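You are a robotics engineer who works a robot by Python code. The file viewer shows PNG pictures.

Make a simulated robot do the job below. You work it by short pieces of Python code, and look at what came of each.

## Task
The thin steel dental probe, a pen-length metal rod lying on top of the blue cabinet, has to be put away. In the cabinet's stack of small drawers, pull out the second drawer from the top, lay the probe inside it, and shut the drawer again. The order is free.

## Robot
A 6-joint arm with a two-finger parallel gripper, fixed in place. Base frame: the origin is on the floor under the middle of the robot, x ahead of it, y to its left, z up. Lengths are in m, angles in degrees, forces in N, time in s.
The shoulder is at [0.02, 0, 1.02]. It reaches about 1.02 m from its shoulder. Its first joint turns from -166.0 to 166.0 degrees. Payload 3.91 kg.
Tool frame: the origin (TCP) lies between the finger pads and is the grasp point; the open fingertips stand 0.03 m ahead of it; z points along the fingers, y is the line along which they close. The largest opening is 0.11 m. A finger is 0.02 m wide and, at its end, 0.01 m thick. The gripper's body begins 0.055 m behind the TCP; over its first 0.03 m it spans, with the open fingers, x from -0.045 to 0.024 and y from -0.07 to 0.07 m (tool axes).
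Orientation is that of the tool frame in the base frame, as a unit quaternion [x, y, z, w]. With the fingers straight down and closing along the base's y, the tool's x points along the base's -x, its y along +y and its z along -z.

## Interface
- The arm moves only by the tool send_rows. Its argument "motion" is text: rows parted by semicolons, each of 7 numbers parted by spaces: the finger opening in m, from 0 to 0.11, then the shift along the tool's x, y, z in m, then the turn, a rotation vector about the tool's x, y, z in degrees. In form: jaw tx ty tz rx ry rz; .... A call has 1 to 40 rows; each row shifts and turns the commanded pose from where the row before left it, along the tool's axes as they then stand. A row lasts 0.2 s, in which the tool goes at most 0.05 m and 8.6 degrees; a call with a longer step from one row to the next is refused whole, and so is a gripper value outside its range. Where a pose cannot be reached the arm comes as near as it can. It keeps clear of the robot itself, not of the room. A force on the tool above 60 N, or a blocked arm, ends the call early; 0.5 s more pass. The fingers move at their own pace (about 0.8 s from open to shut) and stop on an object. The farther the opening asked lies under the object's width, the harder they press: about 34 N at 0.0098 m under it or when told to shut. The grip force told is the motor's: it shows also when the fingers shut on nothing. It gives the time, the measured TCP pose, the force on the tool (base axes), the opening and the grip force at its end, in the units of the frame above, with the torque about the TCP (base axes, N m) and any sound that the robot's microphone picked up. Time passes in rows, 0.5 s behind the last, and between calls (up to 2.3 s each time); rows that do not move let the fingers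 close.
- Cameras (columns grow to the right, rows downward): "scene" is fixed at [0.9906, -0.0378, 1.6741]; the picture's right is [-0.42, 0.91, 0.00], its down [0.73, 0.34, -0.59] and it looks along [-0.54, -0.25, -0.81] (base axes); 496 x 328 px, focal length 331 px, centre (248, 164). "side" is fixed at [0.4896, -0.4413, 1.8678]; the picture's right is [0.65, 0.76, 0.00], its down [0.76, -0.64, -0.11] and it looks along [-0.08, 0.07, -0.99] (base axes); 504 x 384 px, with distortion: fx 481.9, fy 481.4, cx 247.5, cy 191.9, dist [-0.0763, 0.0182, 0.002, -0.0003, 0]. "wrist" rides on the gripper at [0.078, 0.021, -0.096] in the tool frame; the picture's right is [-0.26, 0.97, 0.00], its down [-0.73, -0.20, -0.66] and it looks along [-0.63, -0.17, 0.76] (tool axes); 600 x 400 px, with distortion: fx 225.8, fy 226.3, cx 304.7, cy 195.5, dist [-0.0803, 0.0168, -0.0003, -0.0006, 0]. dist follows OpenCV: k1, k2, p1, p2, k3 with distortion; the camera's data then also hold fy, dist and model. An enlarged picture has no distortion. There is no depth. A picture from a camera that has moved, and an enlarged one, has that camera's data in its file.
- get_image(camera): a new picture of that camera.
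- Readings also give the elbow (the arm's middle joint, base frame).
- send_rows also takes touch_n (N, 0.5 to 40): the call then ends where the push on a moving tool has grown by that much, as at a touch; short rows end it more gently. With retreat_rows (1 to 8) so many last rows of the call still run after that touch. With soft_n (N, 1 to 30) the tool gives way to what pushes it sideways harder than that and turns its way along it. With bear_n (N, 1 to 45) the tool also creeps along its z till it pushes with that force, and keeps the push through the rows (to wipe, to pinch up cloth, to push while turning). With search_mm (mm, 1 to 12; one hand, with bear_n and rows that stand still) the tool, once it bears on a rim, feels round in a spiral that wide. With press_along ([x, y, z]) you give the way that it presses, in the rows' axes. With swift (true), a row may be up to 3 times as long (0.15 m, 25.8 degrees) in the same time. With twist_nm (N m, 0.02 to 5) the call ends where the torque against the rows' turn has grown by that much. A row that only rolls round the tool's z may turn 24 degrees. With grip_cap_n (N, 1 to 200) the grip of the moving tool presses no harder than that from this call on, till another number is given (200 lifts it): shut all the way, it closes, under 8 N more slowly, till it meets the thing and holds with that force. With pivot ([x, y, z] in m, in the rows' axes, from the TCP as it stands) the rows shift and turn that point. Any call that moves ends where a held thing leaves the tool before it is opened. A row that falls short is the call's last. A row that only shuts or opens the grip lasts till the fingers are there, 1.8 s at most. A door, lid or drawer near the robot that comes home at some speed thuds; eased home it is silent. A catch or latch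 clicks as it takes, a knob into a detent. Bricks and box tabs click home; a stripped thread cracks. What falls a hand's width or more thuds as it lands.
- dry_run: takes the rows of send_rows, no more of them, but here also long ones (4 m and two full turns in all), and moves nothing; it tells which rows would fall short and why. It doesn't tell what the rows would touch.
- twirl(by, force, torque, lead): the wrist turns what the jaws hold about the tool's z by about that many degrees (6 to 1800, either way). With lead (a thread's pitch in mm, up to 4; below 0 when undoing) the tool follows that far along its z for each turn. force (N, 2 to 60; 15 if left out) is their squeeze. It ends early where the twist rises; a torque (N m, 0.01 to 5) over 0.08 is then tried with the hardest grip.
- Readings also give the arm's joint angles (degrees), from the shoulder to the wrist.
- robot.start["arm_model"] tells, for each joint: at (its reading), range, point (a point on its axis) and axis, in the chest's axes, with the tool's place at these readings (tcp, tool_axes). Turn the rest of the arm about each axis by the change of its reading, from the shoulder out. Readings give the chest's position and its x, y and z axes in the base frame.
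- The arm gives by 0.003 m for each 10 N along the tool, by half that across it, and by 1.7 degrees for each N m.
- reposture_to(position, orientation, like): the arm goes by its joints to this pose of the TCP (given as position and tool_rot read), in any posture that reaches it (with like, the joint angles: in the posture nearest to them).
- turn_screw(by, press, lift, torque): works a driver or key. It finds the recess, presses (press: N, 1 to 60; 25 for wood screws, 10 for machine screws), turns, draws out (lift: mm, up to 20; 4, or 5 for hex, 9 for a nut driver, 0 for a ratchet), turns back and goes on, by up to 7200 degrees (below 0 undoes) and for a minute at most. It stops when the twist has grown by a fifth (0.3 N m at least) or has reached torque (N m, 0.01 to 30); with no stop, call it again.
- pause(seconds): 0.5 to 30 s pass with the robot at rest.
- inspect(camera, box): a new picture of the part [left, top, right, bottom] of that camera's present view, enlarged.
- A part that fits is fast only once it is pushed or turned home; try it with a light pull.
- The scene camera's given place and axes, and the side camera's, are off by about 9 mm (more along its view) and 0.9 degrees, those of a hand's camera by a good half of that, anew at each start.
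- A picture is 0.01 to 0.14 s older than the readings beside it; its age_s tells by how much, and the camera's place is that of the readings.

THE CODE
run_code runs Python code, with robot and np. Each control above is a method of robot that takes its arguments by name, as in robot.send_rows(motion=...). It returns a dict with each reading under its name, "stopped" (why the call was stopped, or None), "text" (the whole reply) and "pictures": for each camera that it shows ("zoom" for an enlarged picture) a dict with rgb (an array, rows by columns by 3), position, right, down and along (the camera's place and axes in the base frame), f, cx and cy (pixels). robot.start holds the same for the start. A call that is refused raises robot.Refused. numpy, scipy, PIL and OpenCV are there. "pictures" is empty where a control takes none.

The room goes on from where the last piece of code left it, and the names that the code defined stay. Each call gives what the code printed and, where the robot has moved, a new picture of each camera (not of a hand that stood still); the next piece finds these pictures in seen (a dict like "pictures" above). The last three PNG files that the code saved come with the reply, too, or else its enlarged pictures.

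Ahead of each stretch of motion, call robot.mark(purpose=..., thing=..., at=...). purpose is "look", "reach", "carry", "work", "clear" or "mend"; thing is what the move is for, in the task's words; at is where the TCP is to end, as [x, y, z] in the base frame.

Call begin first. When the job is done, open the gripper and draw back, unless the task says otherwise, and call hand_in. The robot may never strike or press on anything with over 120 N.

Request:
begin()

```text
The code runs in /workdir/runs/start0.
time: 0.0
position: [0.4577, -0.1385, 1.0614]
tool_rot: [0.0, 1.0, 0.0, 0.001]
contact_force: [0.4, 0.8, 0.8]
wrist_torque: [0.0, -0.01, 0.02]
width: 0.11
gripper_force: 0.0
joint angles: [17.5, 16.9, 0.0, 92.9, 0.1, 70.1, -17.5]
elbow: [0.1087, -0.0274, 1.4306]
chest position: [-0.0003, 0.0006, 1.0208]
chest axes: [[1.0, -0.0002, 0.0], [0.0002, 1.0, 0.0], [0.0, 0.0, 1.0]]
at 0 s; pictures: scene, wrist, side
```

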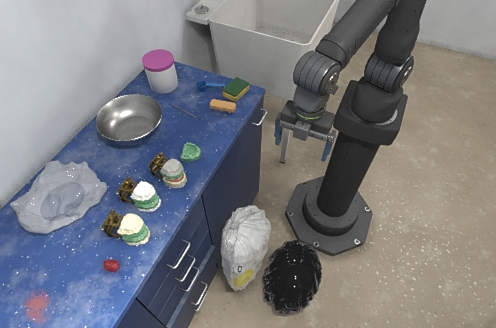

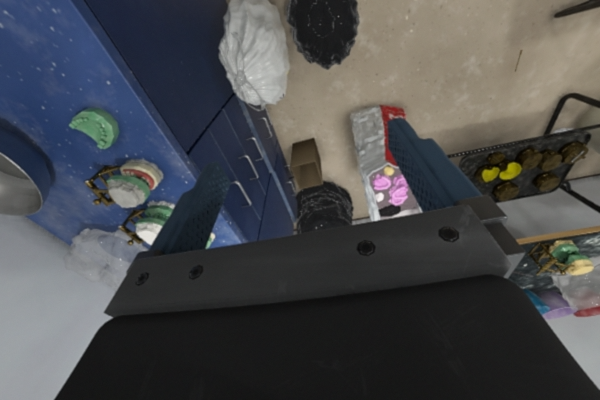

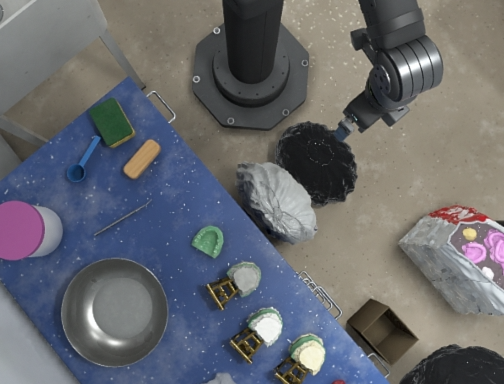

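```python
import cv2, json
from PIL import Image
print({k:(v if k not in('pictures','text') else '...') for k,v in robot.start.items()})
for c,p in robot.start['pictures'].items():
    print(c,{k:v for k,v in p.items() if k!='rgb'})
z1=robot.inspect(camera='scene',box=[130,200,250,328])
z2=robot.inspect(camera='side',box=[280,250,370,340])
z3=robot.inspect(camera='side',box=[80,175,170,255])
print(z1['text'])
print({k:v for k,v in z1['pictures']['zoom'].items() if k!='rgb'}, z1['pictures']['zoom']['rgb'].shape)
```

```text
{'stopped': None, 'text': '...', 'time': 0.0, 'position': [0.4577, -0.1385, 1.0614], 'tool_rot': [0.0, 1.0, 0.0, 0.001], 'contact_force': [0.4, 0.8, 0.8], 'wrist_torque': [0.0, -0.01, 0.02], 'width': 0.11, 'gripper_force': 0.0, 'joint angles': [17.5, 16.9, 0.0, 92.9, 0.1, 70.1, -17.5], 'elbow': [0.1087, -0.0274, 1.4306], 'chest position': [-0.0003, 0.0006, 1.0208], 'chest axes': [[1.0, -0.0002, 0.0], [0.0002, 1.0, 0.0], [0.0, 0.0, 1.0]], 'pictures': '...', 'arm_model': {'at': [17.5, 16.91, 0.0, 92.92, 0.05, 70.06, -17.48], 'range': [[-164.0, 164.0], [-84.0, 118.0], [0.0, 0.0], [2.0, 152.0], [-164.0, 164.0], [-115.0, 115.0], [-172.0, 172.0]], 'point': [[0.02, 0.0, -0.17], [0.02, 0.0, 0.0], [0.055, -0.011, 0.1206], [0.1092, -0.0281, 0.4106], [0.2143, -0.0613, 0.3389], [0.4583, -0.1382, 0.2466], [0.4584, -0.1382, 0.1766]], 'axis': [[0.0, 0.0, -1.0], [0.3007, 0.9537, 0.0], [0.0, 0.0, 0.0], [0.3007, 0.9537, 0.0], [0.8971, -0.2829, -0.3393], [0.301, 0.9536, 0.0009], [0.002, 0.0003, -1.0]], 'slides': [False, False, False, False, False, False, False], 'tcp': [0.4587, -0.1381, 0.0416], 'tool_axes': [[-1.0, 0.0007, -0.002], [0.0007, 1.0, 0.0003], [0.002, 0.0003, -1.0]]}}
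scene {'position': array([ 0.9906, -0.0378,  1.6741]), 'right': array([-0.4175,  0.9087,  0.    ]), 'down': array([ 0.7316,  0.3362, -0.5931]), 'along': array([-0.5389, -0.2476, -0.8051]), 'f': 331.2, 'cx': 248.0, 'cy': 164.0, 'age_s': 0.108}
wrist {'position': array([ 0.3795, -0.117 ,  1.1571]), 'right': array([2.598e-01, 9.657e-01, 7.000e-04]), 'down': array([ 0.7283, -0.1964,  0.6565]), 'along': array([ 0.6341, -0.1701, -0.7543]), 'f': 225.8, 'cx': 304.7, 'cy': 195.5, 'fy': 226.3, 'dist': array([-0.0803,  0.0168, -0.0003, -0.0006,  0.    ]), 'model': 'radial', 'age_s': 0.029}
side {'position': array([ 0.4896, -0.4413,  1.8678]), 'right': array([0.6463, 0.7631, 0.    ]), 'down': array([ 0.7587, -0.6426, -0.1069]), 'along': array([-0.0816,  0.0691, -0.9943]), 'f': 481.9, 'cx': 247.5, 'cy': 191.9, 'fy': 481.4, 'dist': array([-0.0763,  0.0182,  0.002 , -0.0003,  0.    ]), 'model': 'radial', 'age_s': 0.11}
2.56 times; it has an f, cx and cy of its own
{'position': array([ 0.9906, -0.0378,  1.6741]), 'right': array([-0.4175,  0.9087,  0.    ]), 'down': array([ 0.7316,  0.3362, -0.5931]), 'along': array([-0.5389, -0.2476, -0.8051]), 'f': 848.6, 'cx': 396.6, 'cy': -92.2, 'age_s': 0.108} (328, 496, 3)
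at 0 s; pictures: 002_zoom.png, 003_zoom.png, 004_zoom.png
```

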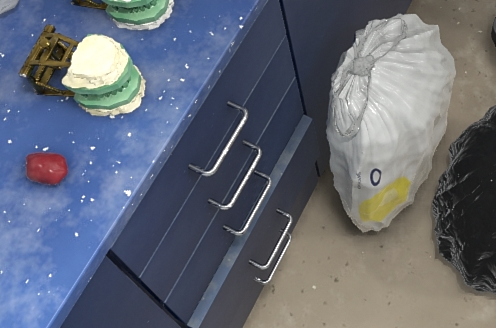

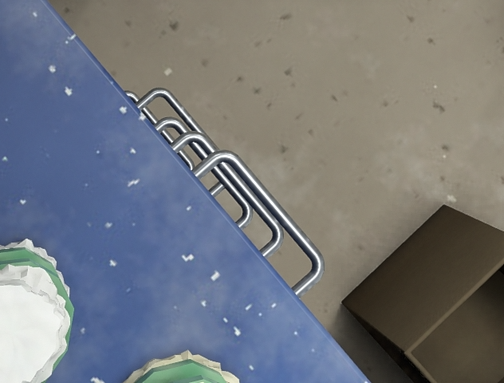

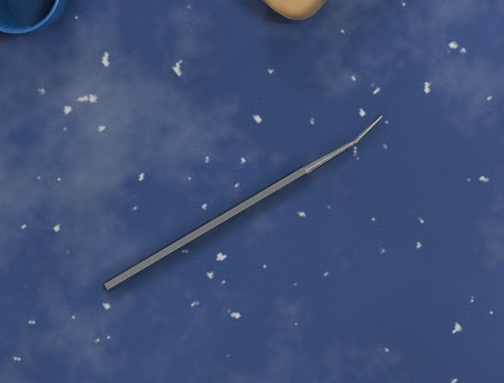

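```python
from scipy.spatial.transform import Rotation as Rot
def ray(p,u,v):
    f=p['f']; fy=p.get('fy',f)
    if 'dist' in p:
        K=np.array([[f,0,p['cx']],[0,fy,p['cy']],[0,0,1]])
        x,y=cv2.undistortPointsIter(np.array([[[u,v]]],float),K,np.array(p['dist']),None,None,(3,100,1e-9))[0,0]
    else: x,y=(u-p['cx'])/f,(v-p['cy'])/fy
    d=np.array(p['along'])+x*np.array(p['right'])+y*np.array(p['down'])
    return np.array(p['position']),d/np.linalg.norm(d)
def proj(p,X):
    X=np.atleast_2d(np.array(X,float))-p['position']
    c=np.stack([X@p['right'],X@p['down'],X@p['along']],1)
    f=p['f']; fy=p.get('fy',f)
    K=np.array([[f,0,p['cx']],[0,fy,p['cy']],[0,0,1]])
    return cv2.projectPoints(c,np.zeros(3),np.zeros(3),K,np.array(p.get('dist',np.zeros(5))))[0][:,0]
def tri(*rs):
    A=np.zeros((3,3));b=np.zeros(3)
    for o,d in rs:
        M=np.eye(3)-np.outer(d,d);A+=M;b+=M@o
    X=np.linalg.solve(A,b)
    return X,[float(np.linalg.norm(np.cross(X-o,d))) for o,d in rs]
def onz(r,z):
    o,d=r; return o+d*(z-o[2])/d[2]
def onpl(r,P,n):
    o,d=r; return o+d*((np.array(P)-o)@n)/(d@n)
def save(p,name,s=2):
    im=p['rgb'] if isinstance(p,dict) else p
    Image.fromarray(cv2.resize(np.array(im,np.uint8),None,fx=s,fy=s,interpolation=cv2.INTER_CUBIC)).save(name)
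np.set_printoptions(precision=4,suppress=True)
Z=lambda c,b: robot.inspect(camera=c,box=b)['pictures']['zoom']
a1=Z('scene',[150,230,240,315]); a2=Z('scene',[150,80,240,140]); a3=Z('wrist',[190,90,310,230])
save(a1,'a1.png');save(a2,'a2.png');save(a3,'a3.png')
```

```text
at 0 s; pictures: a1.png, a2.png, a3.png
```

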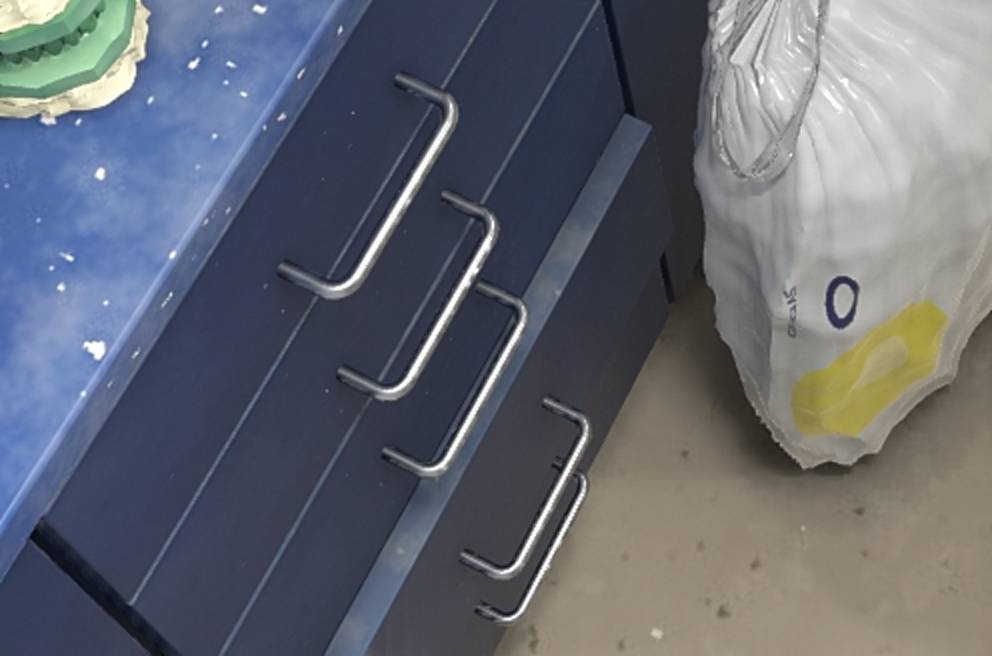

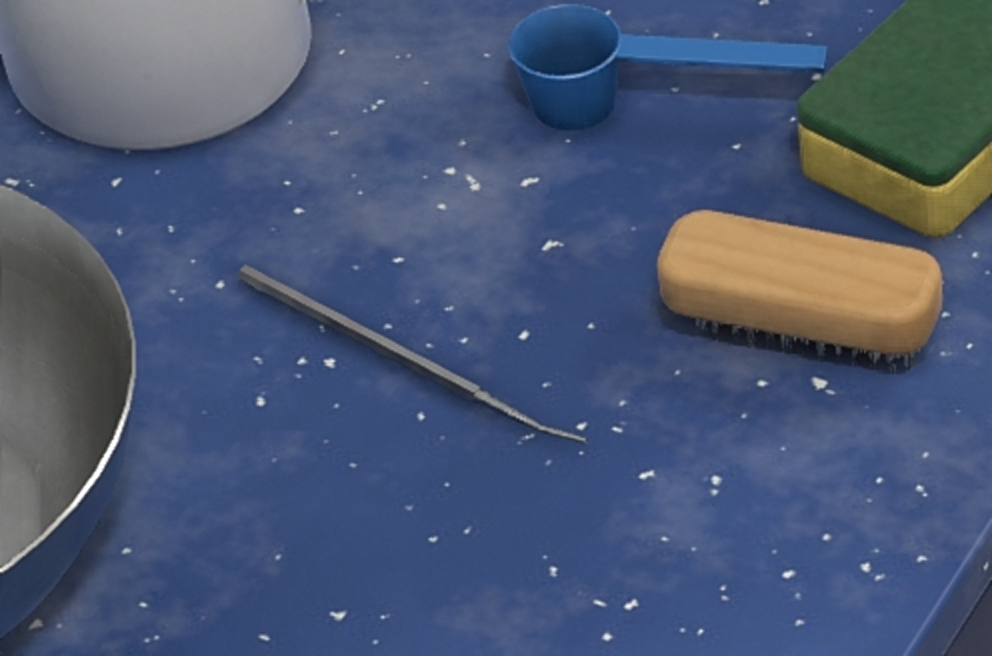

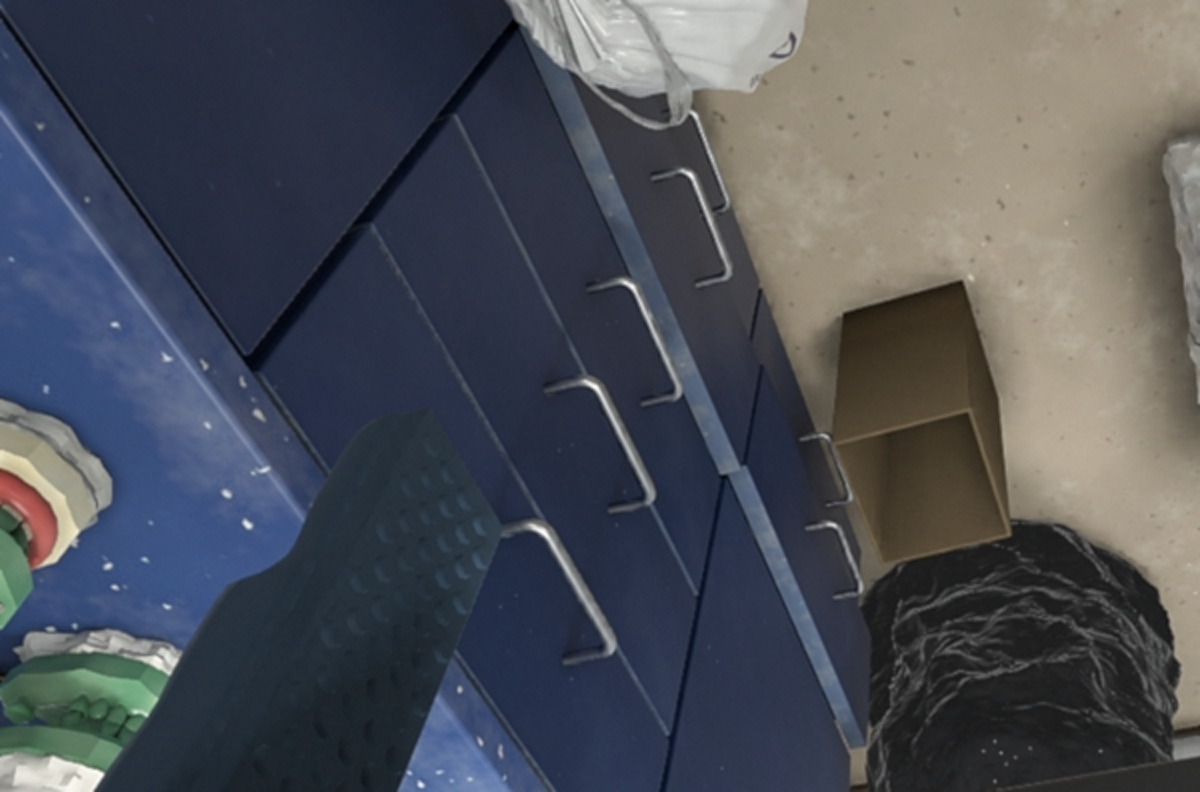

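```python
def R2(p,u,v,s=2): return ray(p,(u+0.5)/s-0.5,(v+0.5)/s-0.5)
for n,p,q in [('h1f',(283,268),(565,660)),('h2n',(445,196),(547,388)),('h2f',(341,373),(611,510)),('h3n',(478,287),(589,288)),('h3f',(387,454),(644,403)),('h4n',(547,402),(654,177)),('h4f',(464,556),(697,284)),
  ('d2 top far',(131,603),(668,735)),('h2 bend n',(489,215),(594,384)),('h2 bend f',(394,393),(649,501))]:
    print(n,tri(R2(a1,*p),R2(a3,*q)))
zp=z3['pictures']['zoom']; zh=z2['pictures']['zoom']
for n,p,q in [('butt',(243,272),(106,287)),('neck',(477,391),(307,170)),('tip',(585,440),(382,117)),('bend',(541,428),(357,140)),('speck',(551,245),(177,68)),('speck2',(331,363),(222,257)),('speck3',(524,335),(257,119)),('sp4',(220,285),(106,306))]:
    print(n,tri(R2(a2,*p),ray(zp,*q)))
for n,p,q in [('h1 bend n',(449,103),(227,156)),('h1 bend f',(340,291),(319,268)),('h2 bend n',(489,215),(192,136)),('h2 bend f',(394,393),(277,237))]:
    print(n,tri(R2(a1,*p),ray(zh,*q)))
b1=Z('side',[60,80,260,280]); b2=Z('scene',[90,40,290,200]); b3=Z('wrist',[0,0,260,260])
save(b1,'b1.png');save(b2,'b2.png');save(b3,'b3.png')
```

```text
h1f (array([ 0.7732, -0.4105,  0.6808]), [0.0029215837213036706, 0.002921583721303459])
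h2n (array([ 0.6851, -0.4111,  0.5466]), [0.00235567760769707, 0.0023556776076970993])
h2f (array([ 0.7734, -0.4109,  0.5482]), [0.0024472962756922844, 0.0024472962756923026])
h3n (array([ 0.6855, -0.4121,  0.4238]), [0.0017461888730201968, 0.0017461888730202412])
h3f (array([ 0.7735, -0.4106,  0.4262]), [0.0023144123320131263, 0.0023144123320129415])
h4n (array([ 0.6845, -0.3948,  0.2583]), [0.0014724713297242112, 0.0014724713297242498])
h4f (array([ 0.7727, -0.3951,  0.26  ]), [0.001748260727096813, 0.001748260727096838])
d2 top far (array([ 0.8971, -0.4124,  0.6241]), [0.0024388016309138845, 0.002438801630913958])
h2 bend n (array([ 0.6867, -0.3842,  0.5523]), [3.2970615806836423e-07, 3.2970615799194847e-07])
h2 bend f (array([ 0.7717, -0.3846,  0.5505]), [0.0024711829995832896, 0.0024711829995831937])
butt (array([ 0.2531, -0.6972,  0.778 ]), [0.0037109291520637786, 0.0037109291520635926])
neck (array([ 0.2728, -0.5889,  0.7828]), [0.0042194584002546, 0.004219458400254512])
tip (array([ 0.2755, -0.5458,  0.7801]), [0.003975299980394716, 0.0039752999803948355])
bend (array([ 0.2765, -0.5621,  0.7798]), [0.0042457458150458646, 0.004245745815045694])
speck (array([ 0.1922, -0.6069,  0.7747]), [0.004122587855748011, 0.004122587855747866])
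speck2 (array([ 0.2773, -0.6465,  0.776 ]), [0.0036455269276261305, 0.003645526927626348])
speck3 (array([ 0.2365, -0.5926,  0.7754]), [0.003952503594322668, 0.003952503594322514])
sp4 (array([ 0.2595, -0.7035,  0.7746]), [0.0036562068228024125, 0.003656206822802525])
h1 bend n (array([ 0.6855, -0.379 ,  0.6837]), [0.00423702016556742, 0.004237020165567475])
h1 bend f (array([ 0.7691, -0.38  ,  0.6775]), [0.0042362934070919265, 0.004236293407091924])
h2 bend n (array([ 0.6834, -0.3809,  0.5512]), [0.004729983998362156, 0.0047299839983619444])
h2 bend f (array([ 0.7681, -0.3806,  0.544 ]), [0.004465636716521232, 0.0044656367165211985])
at 0 s; pictures: b1.png, b2.png, b3.png
```

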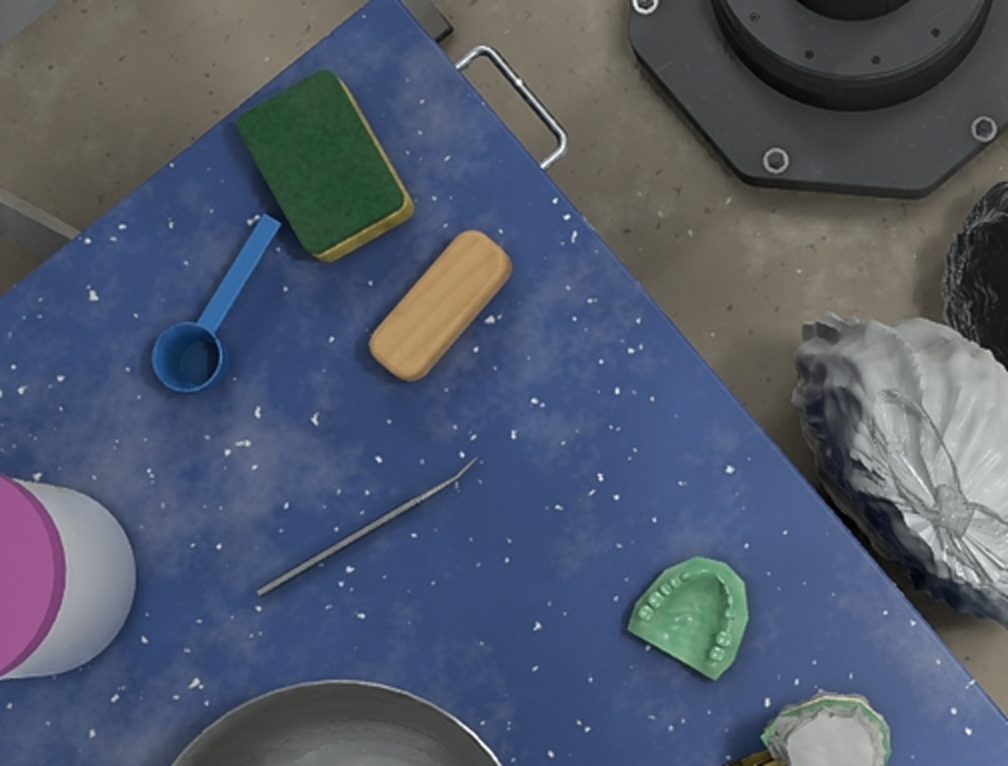

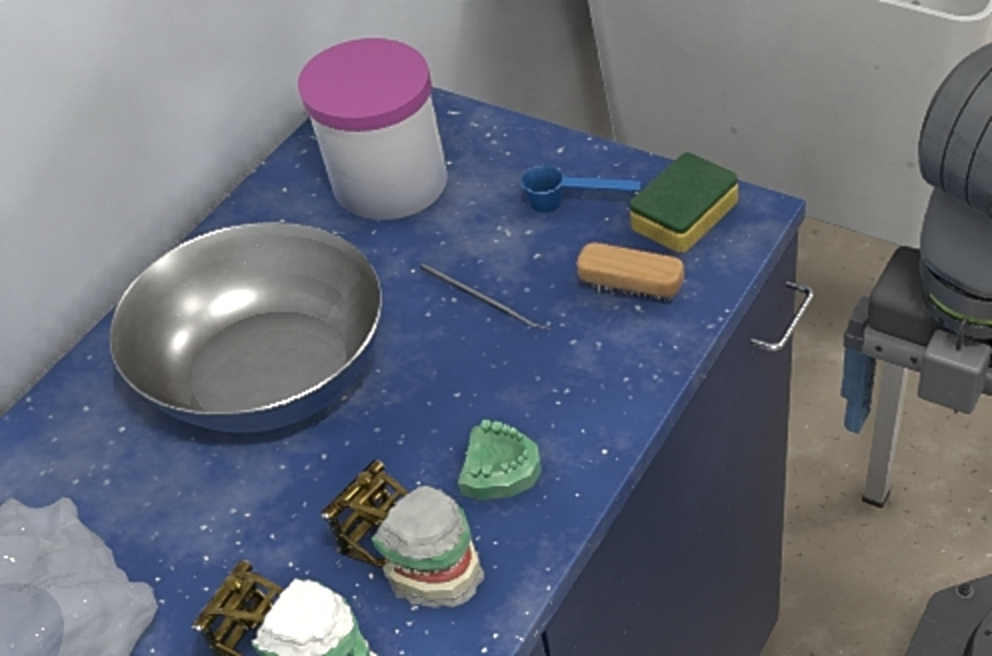

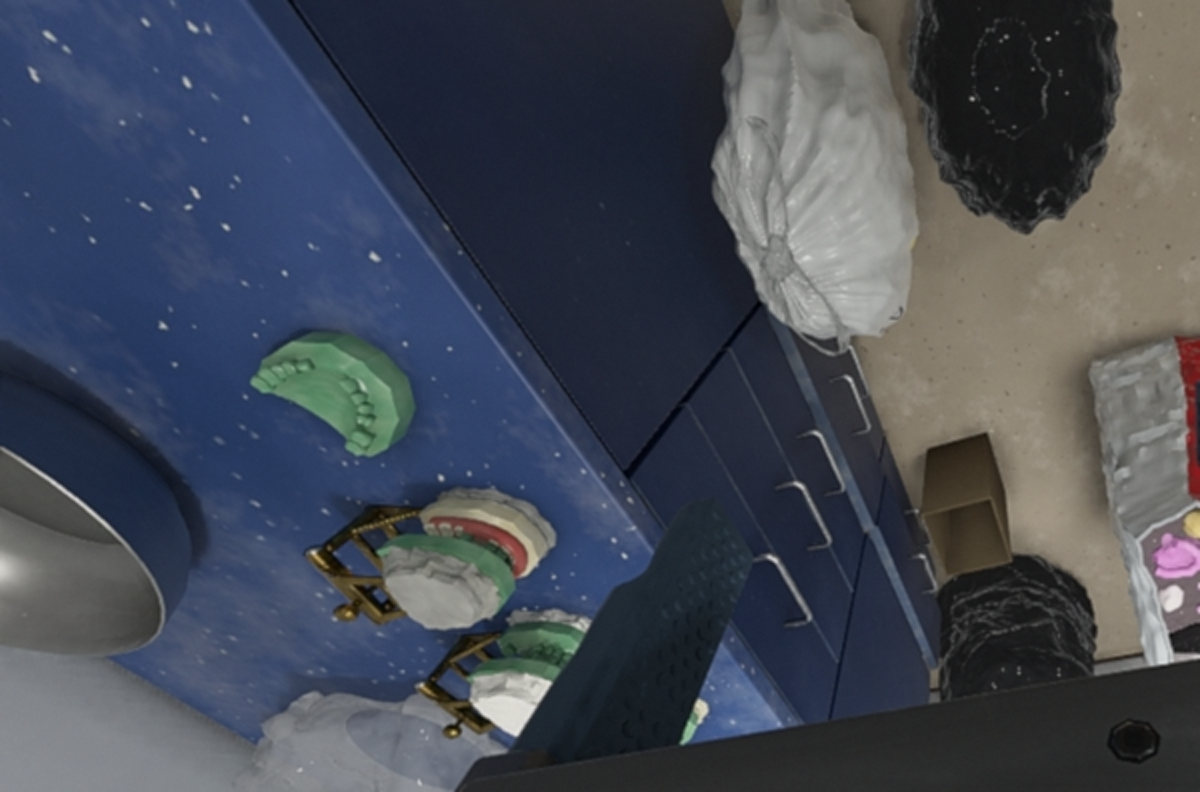

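```python
S=robot.start['pictures']
zz1=z1['pictures']['zoom']
print('bag knot',tri(ray(zz1,362,66),R2(b1,951,518),R2(b3,776,262)))
print('counter corner',tri(R2(b2,805,202),ray(S['side'],130,77)))
for u,v in [(460,70),(700,345),(1000,712)]: print('edge',onz(R2(b1,u,v),0.776))
for u,v in [(805,202),(540,620)]: print('edge sc',onz(R2(b2,u,v),0.776))
for u,v in [(247,0),(560,445)]: print('edge wr',onz(R2(b3,u,v),0.776))
print('model top',tri(R2(b2,423,525),ray(S['side'],245,277),R2(b3,440,590)))
print('jar top',tri(R2(b2,365,74),ray(S['side'],14,230)))
print('speck', tri(R2(b1,729,468),R2(b3,375,256)), tri(R2(b1,535,401),R2(b3,192,26)))
am=robot.start['arm_model']; CH=np.array(robot.start['chest position'])
idx=[0,1,3,4,5,6]
def fk(q,pts=False):
    T=np.eye(4); P=[]
    for i in range(7):
        a=np.array(am['axis'][i]); p=np.array(am['point'][i])
        P.append(T[:3,:3]@p+T[:3,3]+CH)
        if i==2: continue
        R=Rot.from_rotvec(a/np.linalg.norm(a)*np.radians(q[i]-am['at'][i])).as_matrix()
        M=np.eye(4);M[:3,:3]=R;M[:3,3]=p-R@p;T=T@M
    pos=T[:3,:3]@np.array(am['tcp'])+T[:3,3]+CH
    Rm=T[:3,:3]@np.array(am['tool_axes']).T
    return (pos,Rm,P) if pts else (pos,Rm)
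from scipy.optimize import least_squares
def ik(p,R,q0):
    def f(x):
        q=np.zeros(7);q[idx]=x;pp,RR=fk(q)
        return np.r_[pp-p,0.3*Rot.from_matrix(RR@R.T).as_rotvec()]
    lo=np.array(am['range'])[idx,0];hi=np.array(am['range'])[idx,1]
    s=least_squares(f,np.clip(np.array(q0)[idx],lo+.01,hi-.01),bounds=(lo,hi))
    q=np.zeros(7);q[idx]=s.x
    return q,np.linalg.norm(s.fun)
def Rh(tilt,yaw):
    t,w=np.radians([tilt,yaw])
    z=np.array([np.sin(w),-np.cos(w)*np.cos(t),-np.cos(w)*np.sin(t)])
    y=np.array([0,np.sin(t),-np.cos(t)])
    return np.stack([np.cross(y,z),y,z],1)
H=np.array([0.728,-0.379,0.549])
for tilt,yaw in [(15,15),(20,15),(20,20),(25,15),(30,10),(30,20),(15,25)]:
    R=Rh(tilt,yaw)
    out=[]
    q=[17,60,0,40,70,60,-60]
    for dy in (0,0.13,0.27):
        q,e=ik(H-0.012*R[:,2]+[0,dy,0],R,q); out.append((np.round(q).tolist(),round(e,4)))
    print(tilt,yaw,out)
```

```text
bag knot (array([ 0.4856, -0.3274,  0.484 ]), [0.0037739964380952844, 0.004588680811977222, 0.00436619887104032])
counter corner (array([ 0.0152, -0.4042,  0.7763]), [0.004751511259763943, 0.004751511259764108])
edge [ 0.0777 -0.3998  0.776 ]
edge [ 0.3056 -0.3966  0.776 ]
edge [ 0.5905 -0.4016  0.776 ]
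edge sc [ 0.0189 -0.4076  0.776 ]
edge sc [ 0.5495 -0.4062  0.776 ]
edge wr [ 0.2827 -0.417   0.776 ]
edge wr [ 0.5035 -0.4272  0.776 ]
model top (array([ 0.544 , -0.4943,  0.8556]), [0.0076728722404497424, 0.006794059026251817, 0.005529477377073531])
jar top (array([ 0.166 , -0.7871,  0.9067]), [0.0027959161490921534, 0.0027959161490921543])
speck (array([ 0.3782, -0.4313,  0.7971]), [0.001450624335881971, 0.0014506243358819784]) (array([ 0.2625, -0.4978,  0.7211]), [0.006255649809103379, 0.006255649809103372])
15 15 [([15.0, 111.0, 0.0, 22.0, 80.0, -58.0, -134.0], np.float64(0.0)), ([4.0, 108.0, 0.0, 30.0, 85.0, -66.0, -129.0], np.float64(0.0)), ([-8.0, 108.0, 0.0, 29.0, 95.0, -74.0, -131.0], np.float64(0.0))]
20 15 [([16.0, 108.0, 0.0, 26.0, 83.0, -54.0, -134.0], np.float64(0.0)), ([5.0, 105.0, 0.0, 34.0, 88.0, -62.0, -129.0], np.float64(0.0)), ([-8.0, 105.0, 0.0, 33.0, 97.0, -70.0, -129.0], np.float64(0.0))]
20 20 [([17.0, 106.0, 0.0, 31.0, 75.0, -51.0, -127.0], np.float64(0.0)), ([5.0, 103.0, 0.0, 39.0, 81.0, -59.0, -123.0], np.float64(0.0)), ([-7.0, 104.0, 0.0, 38.0, 91.0, -67.0, -124.0], np.float64(0.0))]
25 15 [([16.0, 105.0, 0.0, 29.0, 86.0, -50.0, -135.0], np.float64(0.0)), ([5.0, 102.0, 0.0, 37.0, 91.0, -58.0, -129.0], np.float64(0.0)), ([-7.0, 103.0, 0.0, 36.0, 100.0, -66.0, -128.0], np.float64(0.0))]
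30 10 [([16.0, 105.0, 0.0, 25.0, 98.0, -51.0, -144.0], np.float64(0.0)), ([5.0, 102.0, 0.0, 34.0, 101.0, -58.0, -136.0], np.float64(0.0)), ([-6.0, 102.0, 0.0, 34.0, 108.0, -66.0, -134.0], np.float64(0.0))]
30 20 [([18.0, 102.0, 0.0, 36.0, 81.0, -43.0, -128.0], np.float64(0.0)), ([7.0, 99.0, 0.0, 44.0, 86.0, -50.0, -122.0], np.float64(0.0)), ([-6.0, 99.0, 0.0, 44.0, 95.0, -58.0, -122.0], np.float64(0.0))]
15 25 [([17.0, 107.0, 0.0, 33.0, 64.0, -53.0, -120.0], np.float64(0.0)), ([6.0, 105.0, 0.0, 40.0, 71.0, -61.0, -118.0], np.float64(0.0)), ([-7.0, 105.0, 0.0, 40.0, 83.0, -68.0, -120.0], np.float64(0.0))]
at 0 s; pictures: none, as the robot has not moved
```

```python
state={'p':np.array(robot.start['position']),'R':Rot.from_quat(robot.start['tool_rot']).as_matrix(),'w':0.11,'q':np.array(robot.start['joint angles'])}
def upd(r,show=True):
    state['p']=np.array(r['position']);state['R']=Rot.from_quat(r['tool_rot']).as_matrix();state['q']=np.array(r['joint angles']);state['r']=r
    if show: print(r['text'])
    return r
def rows_from(poses,p0=None,R0=None):
    p=state['p'] if p0 is None else p0;R=state['R'] if R0 is None else R0
    out=[]
    for (pp,RR,w) in poses:
        t=R.T@(pp-p); rv=np.degrees(Rot.from_matrix(R.T@RR).as_rotvec())
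        out.append([w,*t,*rv]);p,R=pp,RR
    return np.array(out)
def txt(rows): return '; '.join(' '.join(f'{x:.5f}' for x in r) for r in rows)
from math import comb
def bez(P,s):
    n=len(P)-1; return sum(comb(n,i)*s**i*(1-s)**(n-i)*np.array(P[i],float) for i in range(n+1))
def sm(s,a,b):
    x=np.clip((s-a)/(b-a),0,1); return x if (a,b)==(0,1) else x*x*(3-2*x)
def sample(fn,vmax=0.04,wmax=7.0,ramp=2.5):
    ss=np.linspace(0,1,401);Ps=[fn(s) for s in ss]
    c=[0]
    for a,b in zip(Ps[:-1],Ps[1:]):
        c.append(c[-1]+max(np.linalg.norm(b[0]-a[0])/vmax,np.degrees(Rot.from_matrix(a[1].T@b[1]).magnitude())/wmax,1e-9))
    c=np.array(c);n=1
    while True:
        k=np.arange(n)+0.5; v=np.minimum(1,np.minimum(k,n-k)/ramp+0.1)
        if v.sum()>=c[-1]:break
        n+=1
    tg=np.cumsum(v)/v.sum()*c[-1]
    return [fn(s) for s in np.interp(tg,c,ss)]
def path(ctrl,R1,w1,rspan=(0,1),wspan=(0.1,0.7),w0=None,**k):
    p0,R0=state['p'],state['R']; w0=state['w'] if w0 is None else w0
    rv=Rot.from_matrix(R1@R0.T).as_rotvec()
    return sample(lambda s:(bez([p0]+list(ctrl),s),Rot.from_rotvec(rv*sm(s,*rspan)).as_matrix()@R0,w0+(w1-w0)*sm(s,*wspan)),**k)
def check(poses,every=2):
    q=state['q']
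    for i,(p,R,w) in enumerate(poses):
        q,e=ik(p,R,q)
        if i%every==0 or i==len(poses)-1: print(i,p,round(w,3),np.round(q),round(e,4),'wrist',fk(q,True)[2][5])
def go(poses,**k):
    r=robot.send_rows(motion=txt(rows_from(poses)),**k); state['w']=poses[-1][2]; return upd(r)
RG=Rh(20,18)
pre=H-0.085*RG[:,2]
P1=path([[0.60,-0.14,0.85],pre-0.12*RG[:,2],pre],RG,0.04)
check(P1)
print(robot.dry_run(motion=txt(rows_from(P1)))['text'])
```

```text
0 [ 0.4643 -0.1386  1.0515] 0.11 [ 17.  18.   0.  93.  -1.  68. -17.] 0.0 wrist [ 0.463  -0.1348  1.2565]
2 [ 0.4998 -0.1407  0.9946] 0.11 [ 14.  25.   0.  93.  -8.  58. -11.] 0.0 wrist [ 0.4934 -0.115   1.1979]
4 [ 0.5383 -0.1468  0.9259] 0.104 [ 11.  34.   0.  92. -18.  49.  -1.] 0.0 wrist [ 0.5251 -0.095   1.1238]
6 [ 0.5734 -0.157   0.8559] 0.088 [  9.  44.   0.  90. -33.  42.  12.] 0.0 wrist [ 0.5529 -0.0793  1.0444]
8 [ 0.6057 -0.1723  0.7854] 0.067 [  7.  55.   0.  85. -51.  39.  28.] 0.0 wrist [ 0.5772 -0.0688  0.96  ]
10 [ 0.6356 -0.1943  0.7157] 0.048 [  7.  67.   0.  78. -69.  40.  44.] 0.0 wrist [ 0.5983 -0.0655  0.8707]
12 [ 0.6636 -0.226   0.6491] 0.04 [  7.  79.   0.  67. -84.  46.  54.] 0.0 wrist [ 0.6166 -0.0727  0.7768]
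14 [ 0.6902 -0.2736  0.5931] 0.04 [  9.  93.   0.  53. -97.  54.  59.] 0.0 wrist [ 0.6322 -0.0983  0.6823]
16 [ 0.7017 -0.303   0.5766] 0.04 [  11.   99.    0.   45. -103.   57.   59.] 0.0 wrist [ 0.6383 -0.1198  0.6433]
every row is in reach
at 0 s; pictures: scene, wrist, side
```

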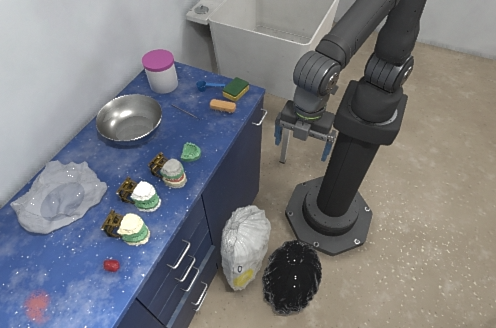

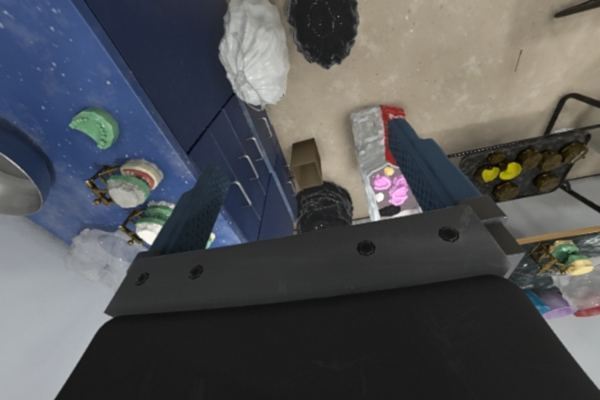

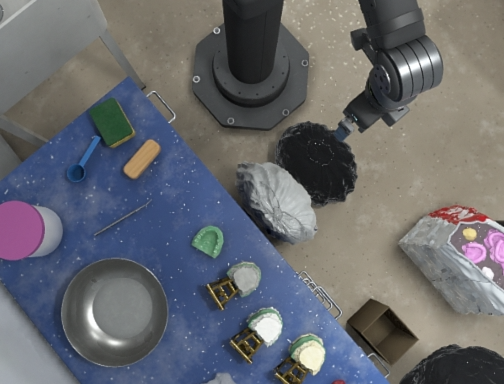

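```python
robot.mark(purpose='reach',thing='handle of the second drawer from the top',at=(H-0.015*RG[:,2]).tolist())
r=go(P1)
print(pre, np.degrees(Rot.from_matrix(state['R']@RG.T).as_rotvec()))
```

```text
time: 3.9
position: [0.7008, -0.3018, 0.5766]
tool_rot: [-0.088, 0.81, -0.565, 0.129]
contact_force: [0.3, 0.1, 0.6]
wrist_torque: [-0.01, 0.0, -0.03]
width: 0.0413
gripper_force: 0.1
joint angles: [10.9, 98.5, 0.0, 45.8, -103.2, 57.1, 59.7]
elbow: [0.4318, -0.0764, 0.9873]
joints allow a turn about the tool's z of: [110.0, -230.0]
chest position: [-0.0003, 0.0006, 1.0208]
chest axes: [[1.0, -0.0001, 0.0], [0.0001, 1.0, 0.0], [0.0, 0.0, 1.0]]
[ 0.7017 -0.303   0.5766] [ 0.2352 -0.1623 -0.0919]
at 4 s; pictures: scene, wrist, side
```

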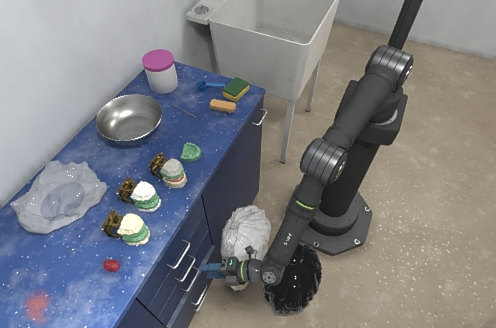

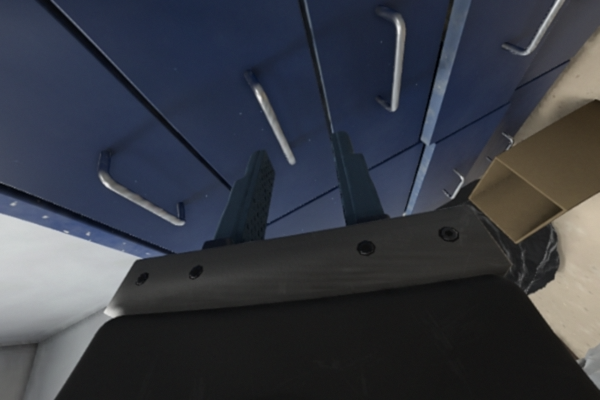

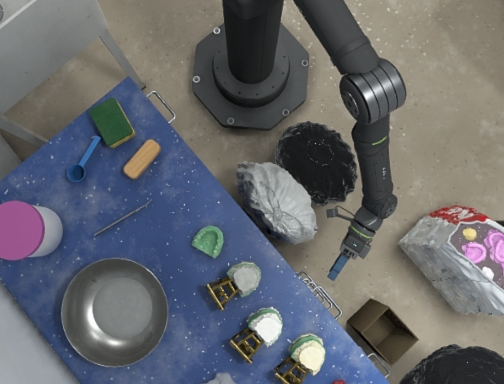

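```python
W1=seen['wrist']; pose1=(state['p'].copy(),state['R'].copy())
c1=Z('wrist',[80,0,440,240]); c2=Z('side',[290,245,370,325]); c3=Z('scene',[160,235,250,305])
save(c1,'c1.png');save(c2,'c2.png');save(c3,'c3.png')
pts=[[0.685,-0.411,0.68],[0.773,-0.411,0.68],[0.685,-0.411,0.548],[0.773,-0.411,0.548],[0.685,-0.411,0.425],[0.773,-0.411,0.425],[0.69,-0.379,0.549],[0.767,-0.379,0.549]]
print(proj(c1,pts)*2)
tips=[state['p']+state['R']@np.array([x,y,0.03]) for y in(-0.0306,-0.0206,0.0206,0.0306) for x in(-0.01,0.01)]
print(proj(c2,tips)*2,proj(c3,tips)*2,proj(c1,tips)*2)
```

```text
[[ 201.0607  478.1027]
 [ 427.7718  649.2343]
 [ 664.8066  233.1793]
 [ 751.0083  475.6234]
 [1085.2447   11.1285]
 [1046.4654  316.9329]
 [ 714.5918  310.3043]
 [ 783.3377  521.7174]]
[[549.6674 379.2534]
 [487.0685 338.9614]
 [552.9552 368.2766]
 [490.8209 328.3181]
 [565.9912 324.754 ]
 [505.7003 286.1136]
 [569.0371 314.5849]
 [509.1772 276.2515]] [[448.0283 305.8951]
 [461.1489 252.9995]
 [459.6575 319.1129]
 [472.5578 266.3759]
 [506.1087 371.9096]
 [518.146  319.8259]
 [517.0415 384.3359]
 [528.8797 332.4106]] [[641.9915 601.3446]
 [608.748  530.0255]
 [682.3616 592.5369]
 [652.2478 519.6173]
 [858.2599 554.1607]
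 [842.7271 474.0412]
 [903.4389 544.3039]
 [891.9007 462.2754]]
at 4 s; pictures: c1.png, c2.png, c3.png
```

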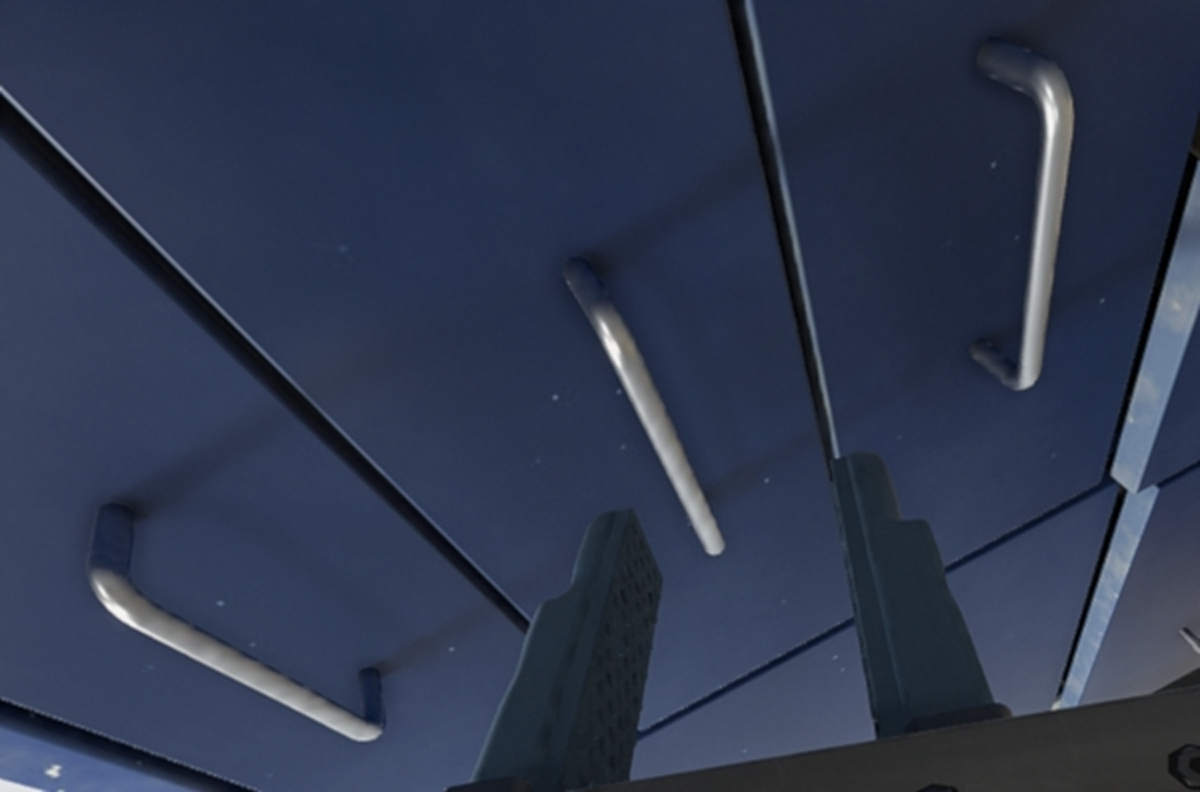

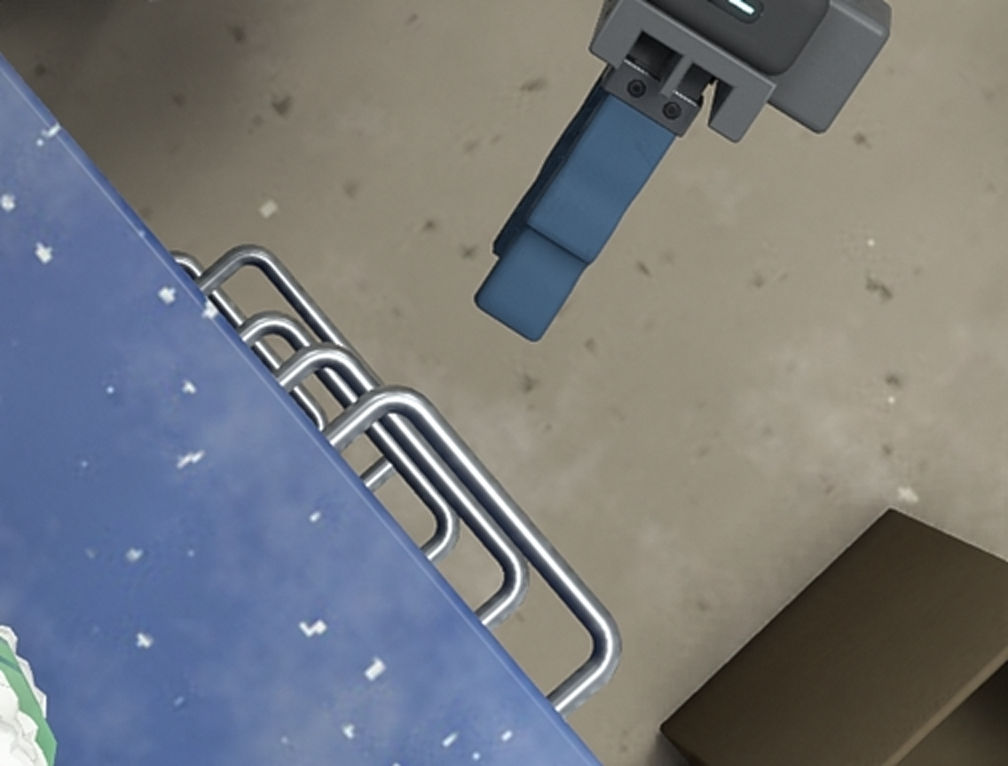

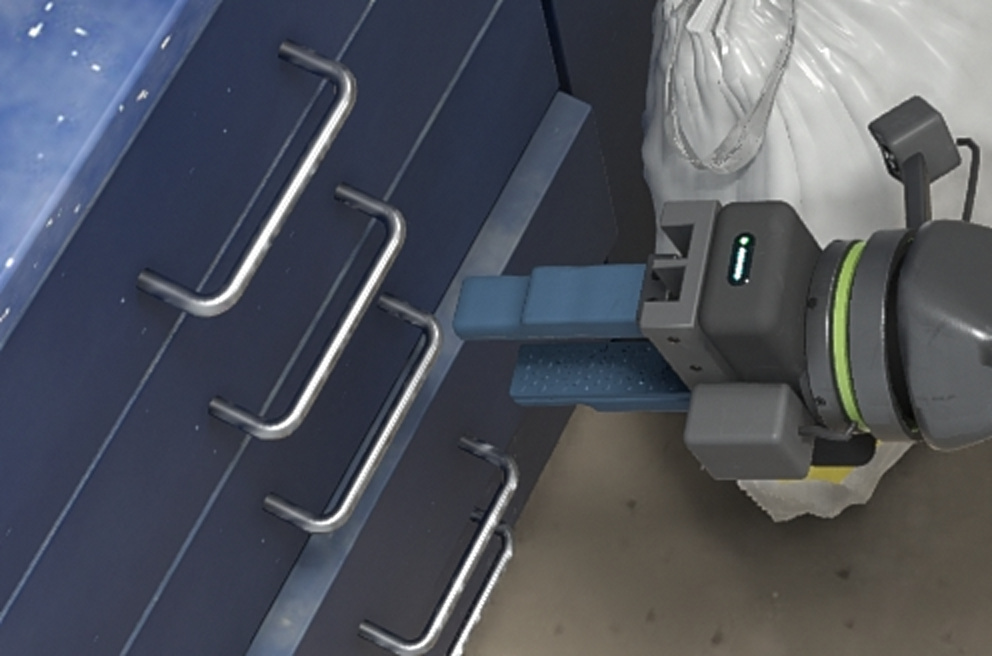

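```python
OBS=[] # (cam, pic, name or fixed xyz, u, v, sigma px)
def add(cam,p,name,u,v,s=2,sig=1.5): OBS.append((cam,p,name,(u+0.5)/s-0.5,(v+0.5)/s-0.5,sig))
def tp(pose,x,y,z=0.03): return pose[0]+pose[1]@np.array([x,y,z])
for cam,p,x,y,u,v in [('side',c2,-.01,-.0306,537,343),('scene',c3,-.01,-.0306,451,329),('side',c2,.01,-.0306,472,301),('scene',c3,.01,-.0306,463,277),('wrist',c1,.01,-.0306,590,519),
 ('wrist',c1,-.01,-.0206,663,580),('scene',c3,-.01,-.0206,460,340),('wrist',c1,.01,-.0206,633,508),('scene',c3,-.01,.0206,509,393),('wrist',c1,.01,.0206,832,460),('side',c2,.01,.0206,493,250),('wrist',c1,.01,.0306,882,452),('scene',c3,-.01,.0306,518,405)]:
    add(cam,p,tp(pose1,x,y),u,v,sig=2.5)
for n,u,v in [('h1n',399,80),('h1f',283,268),('h2n',445,196),('h2f',341,373),('h3n',478,287),('h3f',387,454),('h4n',547,402),('h4f',464,556),('d2tf',131,603),('b1n',449,103),('b1f',340,291),('b2n',489,215),('b2f',394,393),('b3n',520,307),('b3f',436,470),('b4n',585,420),('b4f',508,574)]: add('scene',a1,n,u,v,sig=1.5 if n[0]!='b' else 2.5)
for n,u,v in [('h1f',565,660),('h2n',547,388),('h2f',611,510),('h3n',589,288),('h3f',644,403),('h4n',654,177),('h4f',697,284),('d2tf',668,735),('d4c',741,470),('b1n',541,526),('b1f',610,650),('b2n',594,383),('b2f',650,501),('b3n',630,282),('b3f',678,396),('b4n',689,173),('b4f',728,276)]: add('wrist',a3,n,u,v,sig=1.5 if n[0]!='b' else 2.5)
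for n,u,v in [('h1n',116,516),('h1f',371,676),('h2n',578,272),('h3n',993,58),('h3f',982,350),('d4c',1136,491),('b1n',112,590),('b1f',368,731),('b2n',606,322),('b2f',714,545),('b3n',1052,88),('b3f',1024,380)]: add('wrist',c1,n,u,v,sig=2 if n[0]!='b' else 4)
for n,u,v in [('b1n',398,398),('b1f',608,655),('b2n',328,354),('b2f',518,582),('b3n',278,321),('b3f',449,529),('b4n',250,253)]: add('side',c2,n,u,v,sig=2.5)
for n,p,q in [('butt',(243,272),(106,287)),('neck',(477,391),(307,170)),('tip',(585,440),(382,117)),('bend',(541,428),(357,140)),('T1',(551,245),(177,68)),('T2',(331,363),(222,257)),('T3',(524,335),(257,119)),('T4',(220,285),(106,306)),('T5',(819,383),(453,45)),('T6',(716,480),(427,88)),('T7',(338,615),(457,328))]:
    if n in('T5','T6'): continue
    add('scene',a2,n,*p,sig=1); add('side',zp,n,*q,s=1,sig=1)
add('side',b1,'T8',729,468,sig=1);add('wrist',b3,'T8',375,256,sig=1)
CAMS=['scene','side','wrist']
def corr(cam,p,c=None):
    c=CAL[cam] if c is None else c
    A=np.stack([p['right'],p['down'],p['along']],1)
    B=A@Rot.from_rotvec(c[3:]).as_matrix()
    q=dict(p);q['position']=p['position']+A@c[:3];q['right'],q['down'],q['along']=B.T
    return q
CAL={c:np.zeros(6) for c in CAMS}
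def BA(extra=None,verbose=True):
    global CAL,PT
    names=sorted({o[2] for o in OBS if isinstance(o[2],str)})
    names=[n for n in names if sum(1 for o in OBS if isinstance(o[2],str) and o[2]==n)>1]
    X0=[tri(*[ray(corr(o[0],o[1]),o[3],o[4]) for o in OBS if isinstance(o[2],str) and o[2]==n])[0] for n in names]
    ob=[o for o in OBS if not isinstance(o[2],str) or o[2] in names]
    groups={}
    for o in ob: groups.setdefault(id(o[1]),[]).append(o)
    ob=[o for g in groups.values() for o in g]
    def f(x):
        C={c:x[6*i:6*i+6] for i,c in enumerate(CAMS)};P=dict(zip(names,x[18:].reshape(-1,3)))
        res=[]
        for g in groups.values():
            q=corr(g[0][0],g[0][1],C[g[0][0]])
            uv=proj(q,[P[o[2]] if isinstance(o[2],str) else o[2] for o in g])
            res+=list(((uv-np.array([o[3:5] for o in g]))/np.array([[o[5]] for o in g])).ravel())
        for c in CAMS:
            k=0.55 if c=='wrist' else 1
            res+=list(C[c]/(k*np.array([.006,.006,.01,.01,.01,.01])))
        T=[P[n][2] for n in names if n[0]=='T']; res+=list((T-np.mean(T))/0.0005)
        for i in '1234': res.append((P[f'h{i}n'][2]-P[f'h{i}f'][2])/0.0005)
        for e in 'nf':
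            for i in '23': res+=list((P[f'h1{e}'][:2]-P[f'h{i}{e}'][:2])/0.0007)
            for i in '1234': res.append((P[f'h{i}{e}'][2]-P[f'b{i}{e}'][2])/0.001)
        if extra: res+=extra(P)
        return np.array(res)
    s=least_squares(f,np.r_[np.concatenate([CAL[c] for c in CAMS]),np.ravel(X0)],loss='soft_l1',x_scale=0.005,max_nfev=60)
    CAL={c:s.x[6*i:6*i+6] for i,c in enumerate(CAMS)};PT=dict(zip(names,s.x[18:].reshape(-1,3)))
    for c in CAMS: print(c,CAL[c][:3],np.degrees(CAL[c][3:]))
    rr=s.fun[:2*len(ob)].reshape(-1,2)
    print('rms',np.sqrt((rr**2).mean()),[(o[0],o[2],np.round(e,1)) for o,e in zip(ob,rr) if np.linalg.norm(e)>2])
    if verbose:
        for n in names: print(n,PT[n])
BA()
```

```text
scene [-0.0005 -0.0013  0.003 ] [0.223  0.0161 0.1729]
side [0.0022 0.0015 0.0069] [-0.3785  0.1557  0.2208]
wrist [0.0037 0.0003 0.0024] [-0.7283 -0.1407 -0.3541]
rms 0.3236022766643063 []
T1 [ 0.2064 -0.5994  0.7971]
T2 [ 0.2886 -0.6388  0.7972]
T3 [ 0.2493 -0.5859  0.7971]
T4 [ 0.2714 -0.694   0.7971]
T7 [ 0.385  -0.5768  0.7971]
T8 [ 0.387  -0.4323  0.7971]
b1f [ 0.7703 -0.3811  0.6987]
b1n [ 0.6879 -0.38    0.6985]
b2f [ 0.7698 -0.3809  0.5714]
b2n [ 0.6873 -0.3807  0.5715]
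b3f [ 0.7694 -0.381   0.4555]
b3n [ 0.6876 -0.3807  0.4557]
b4f [ 0.7701 -0.3644  0.2978]
b4n [ 0.687  -0.3653  0.2978]
bend [ 0.288  -0.5564  0.8007]
butt [ 0.2653 -0.6878  0.8002]
d2tf [ 0.8932 -0.4072  0.6443]
d4c [ 0.8942 -0.3925  0.371 ]
h1f [ 0.7719 -0.405   0.6985]
h1n [ 0.6862 -0.405   0.6985]
h2f [ 0.7719 -0.4051  0.5714]
h2n [ 0.686  -0.405   0.5714]
h3f [ 0.772  -0.4049  0.4555]
h3n [ 0.6864 -0.405   0.4556]
h4f [ 0.7714 -0.3894  0.2977]
h4n [ 0.6857 -0.3887  0.2977]
neck [ 0.2844 -0.5825  0.8038]
tip [ 0.2872 -0.5405  0.8008]
at 4 s; pictures: none, as the robot has not moved
```

```python
H=np.array([0.729,-0.378,0.5714])
G=H-0.015*RG[:,2]
robot.mark(purpose='reach',thing='handle of the second drawer from the top',at=G.tolist())
P2=path([G-0.025*RG[:,2],G],RG,0.027,vmax=0.012)
r=go(P2,touch_n=5)
d1=Z('wrist',[180,80,440,260]); d2=Z('side',[290,255,360,325]); d3=Z('scene',[160,235,240,300])
save(d1,'d1.png');save(d2,'d2.png');save(d3,'d3.png')
```

```text
time: 7.2
position: [0.7272, -0.3649, 0.5765]
tool_rot: [-0.091, 0.81, -0.566, 0.126]
contact_force: [-0.2, 0.8, 0.4]
wrist_torque: [-0.03, 0.01, 0.01]
width: 0.0279
gripper_force: 0.0
joint angles: [15.8, 103.1, 0.0, 33.2, -101.9, 52.6, 50.5]
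elbow: [0.421, -0.1134, 0.953]
joints allow a turn about the tool's z of: [120.0, -220.0]
chest position: [-0.0003, 0.0006, 1.0208]
chest axes: [[1.0, 0.0, 0.0], [0.0, 1.0, 0.0], [0.0, 0.0, 1.0]]
at 7 s; pictures: scene, wrist, side, d1.png, d2.png, d3.png
```

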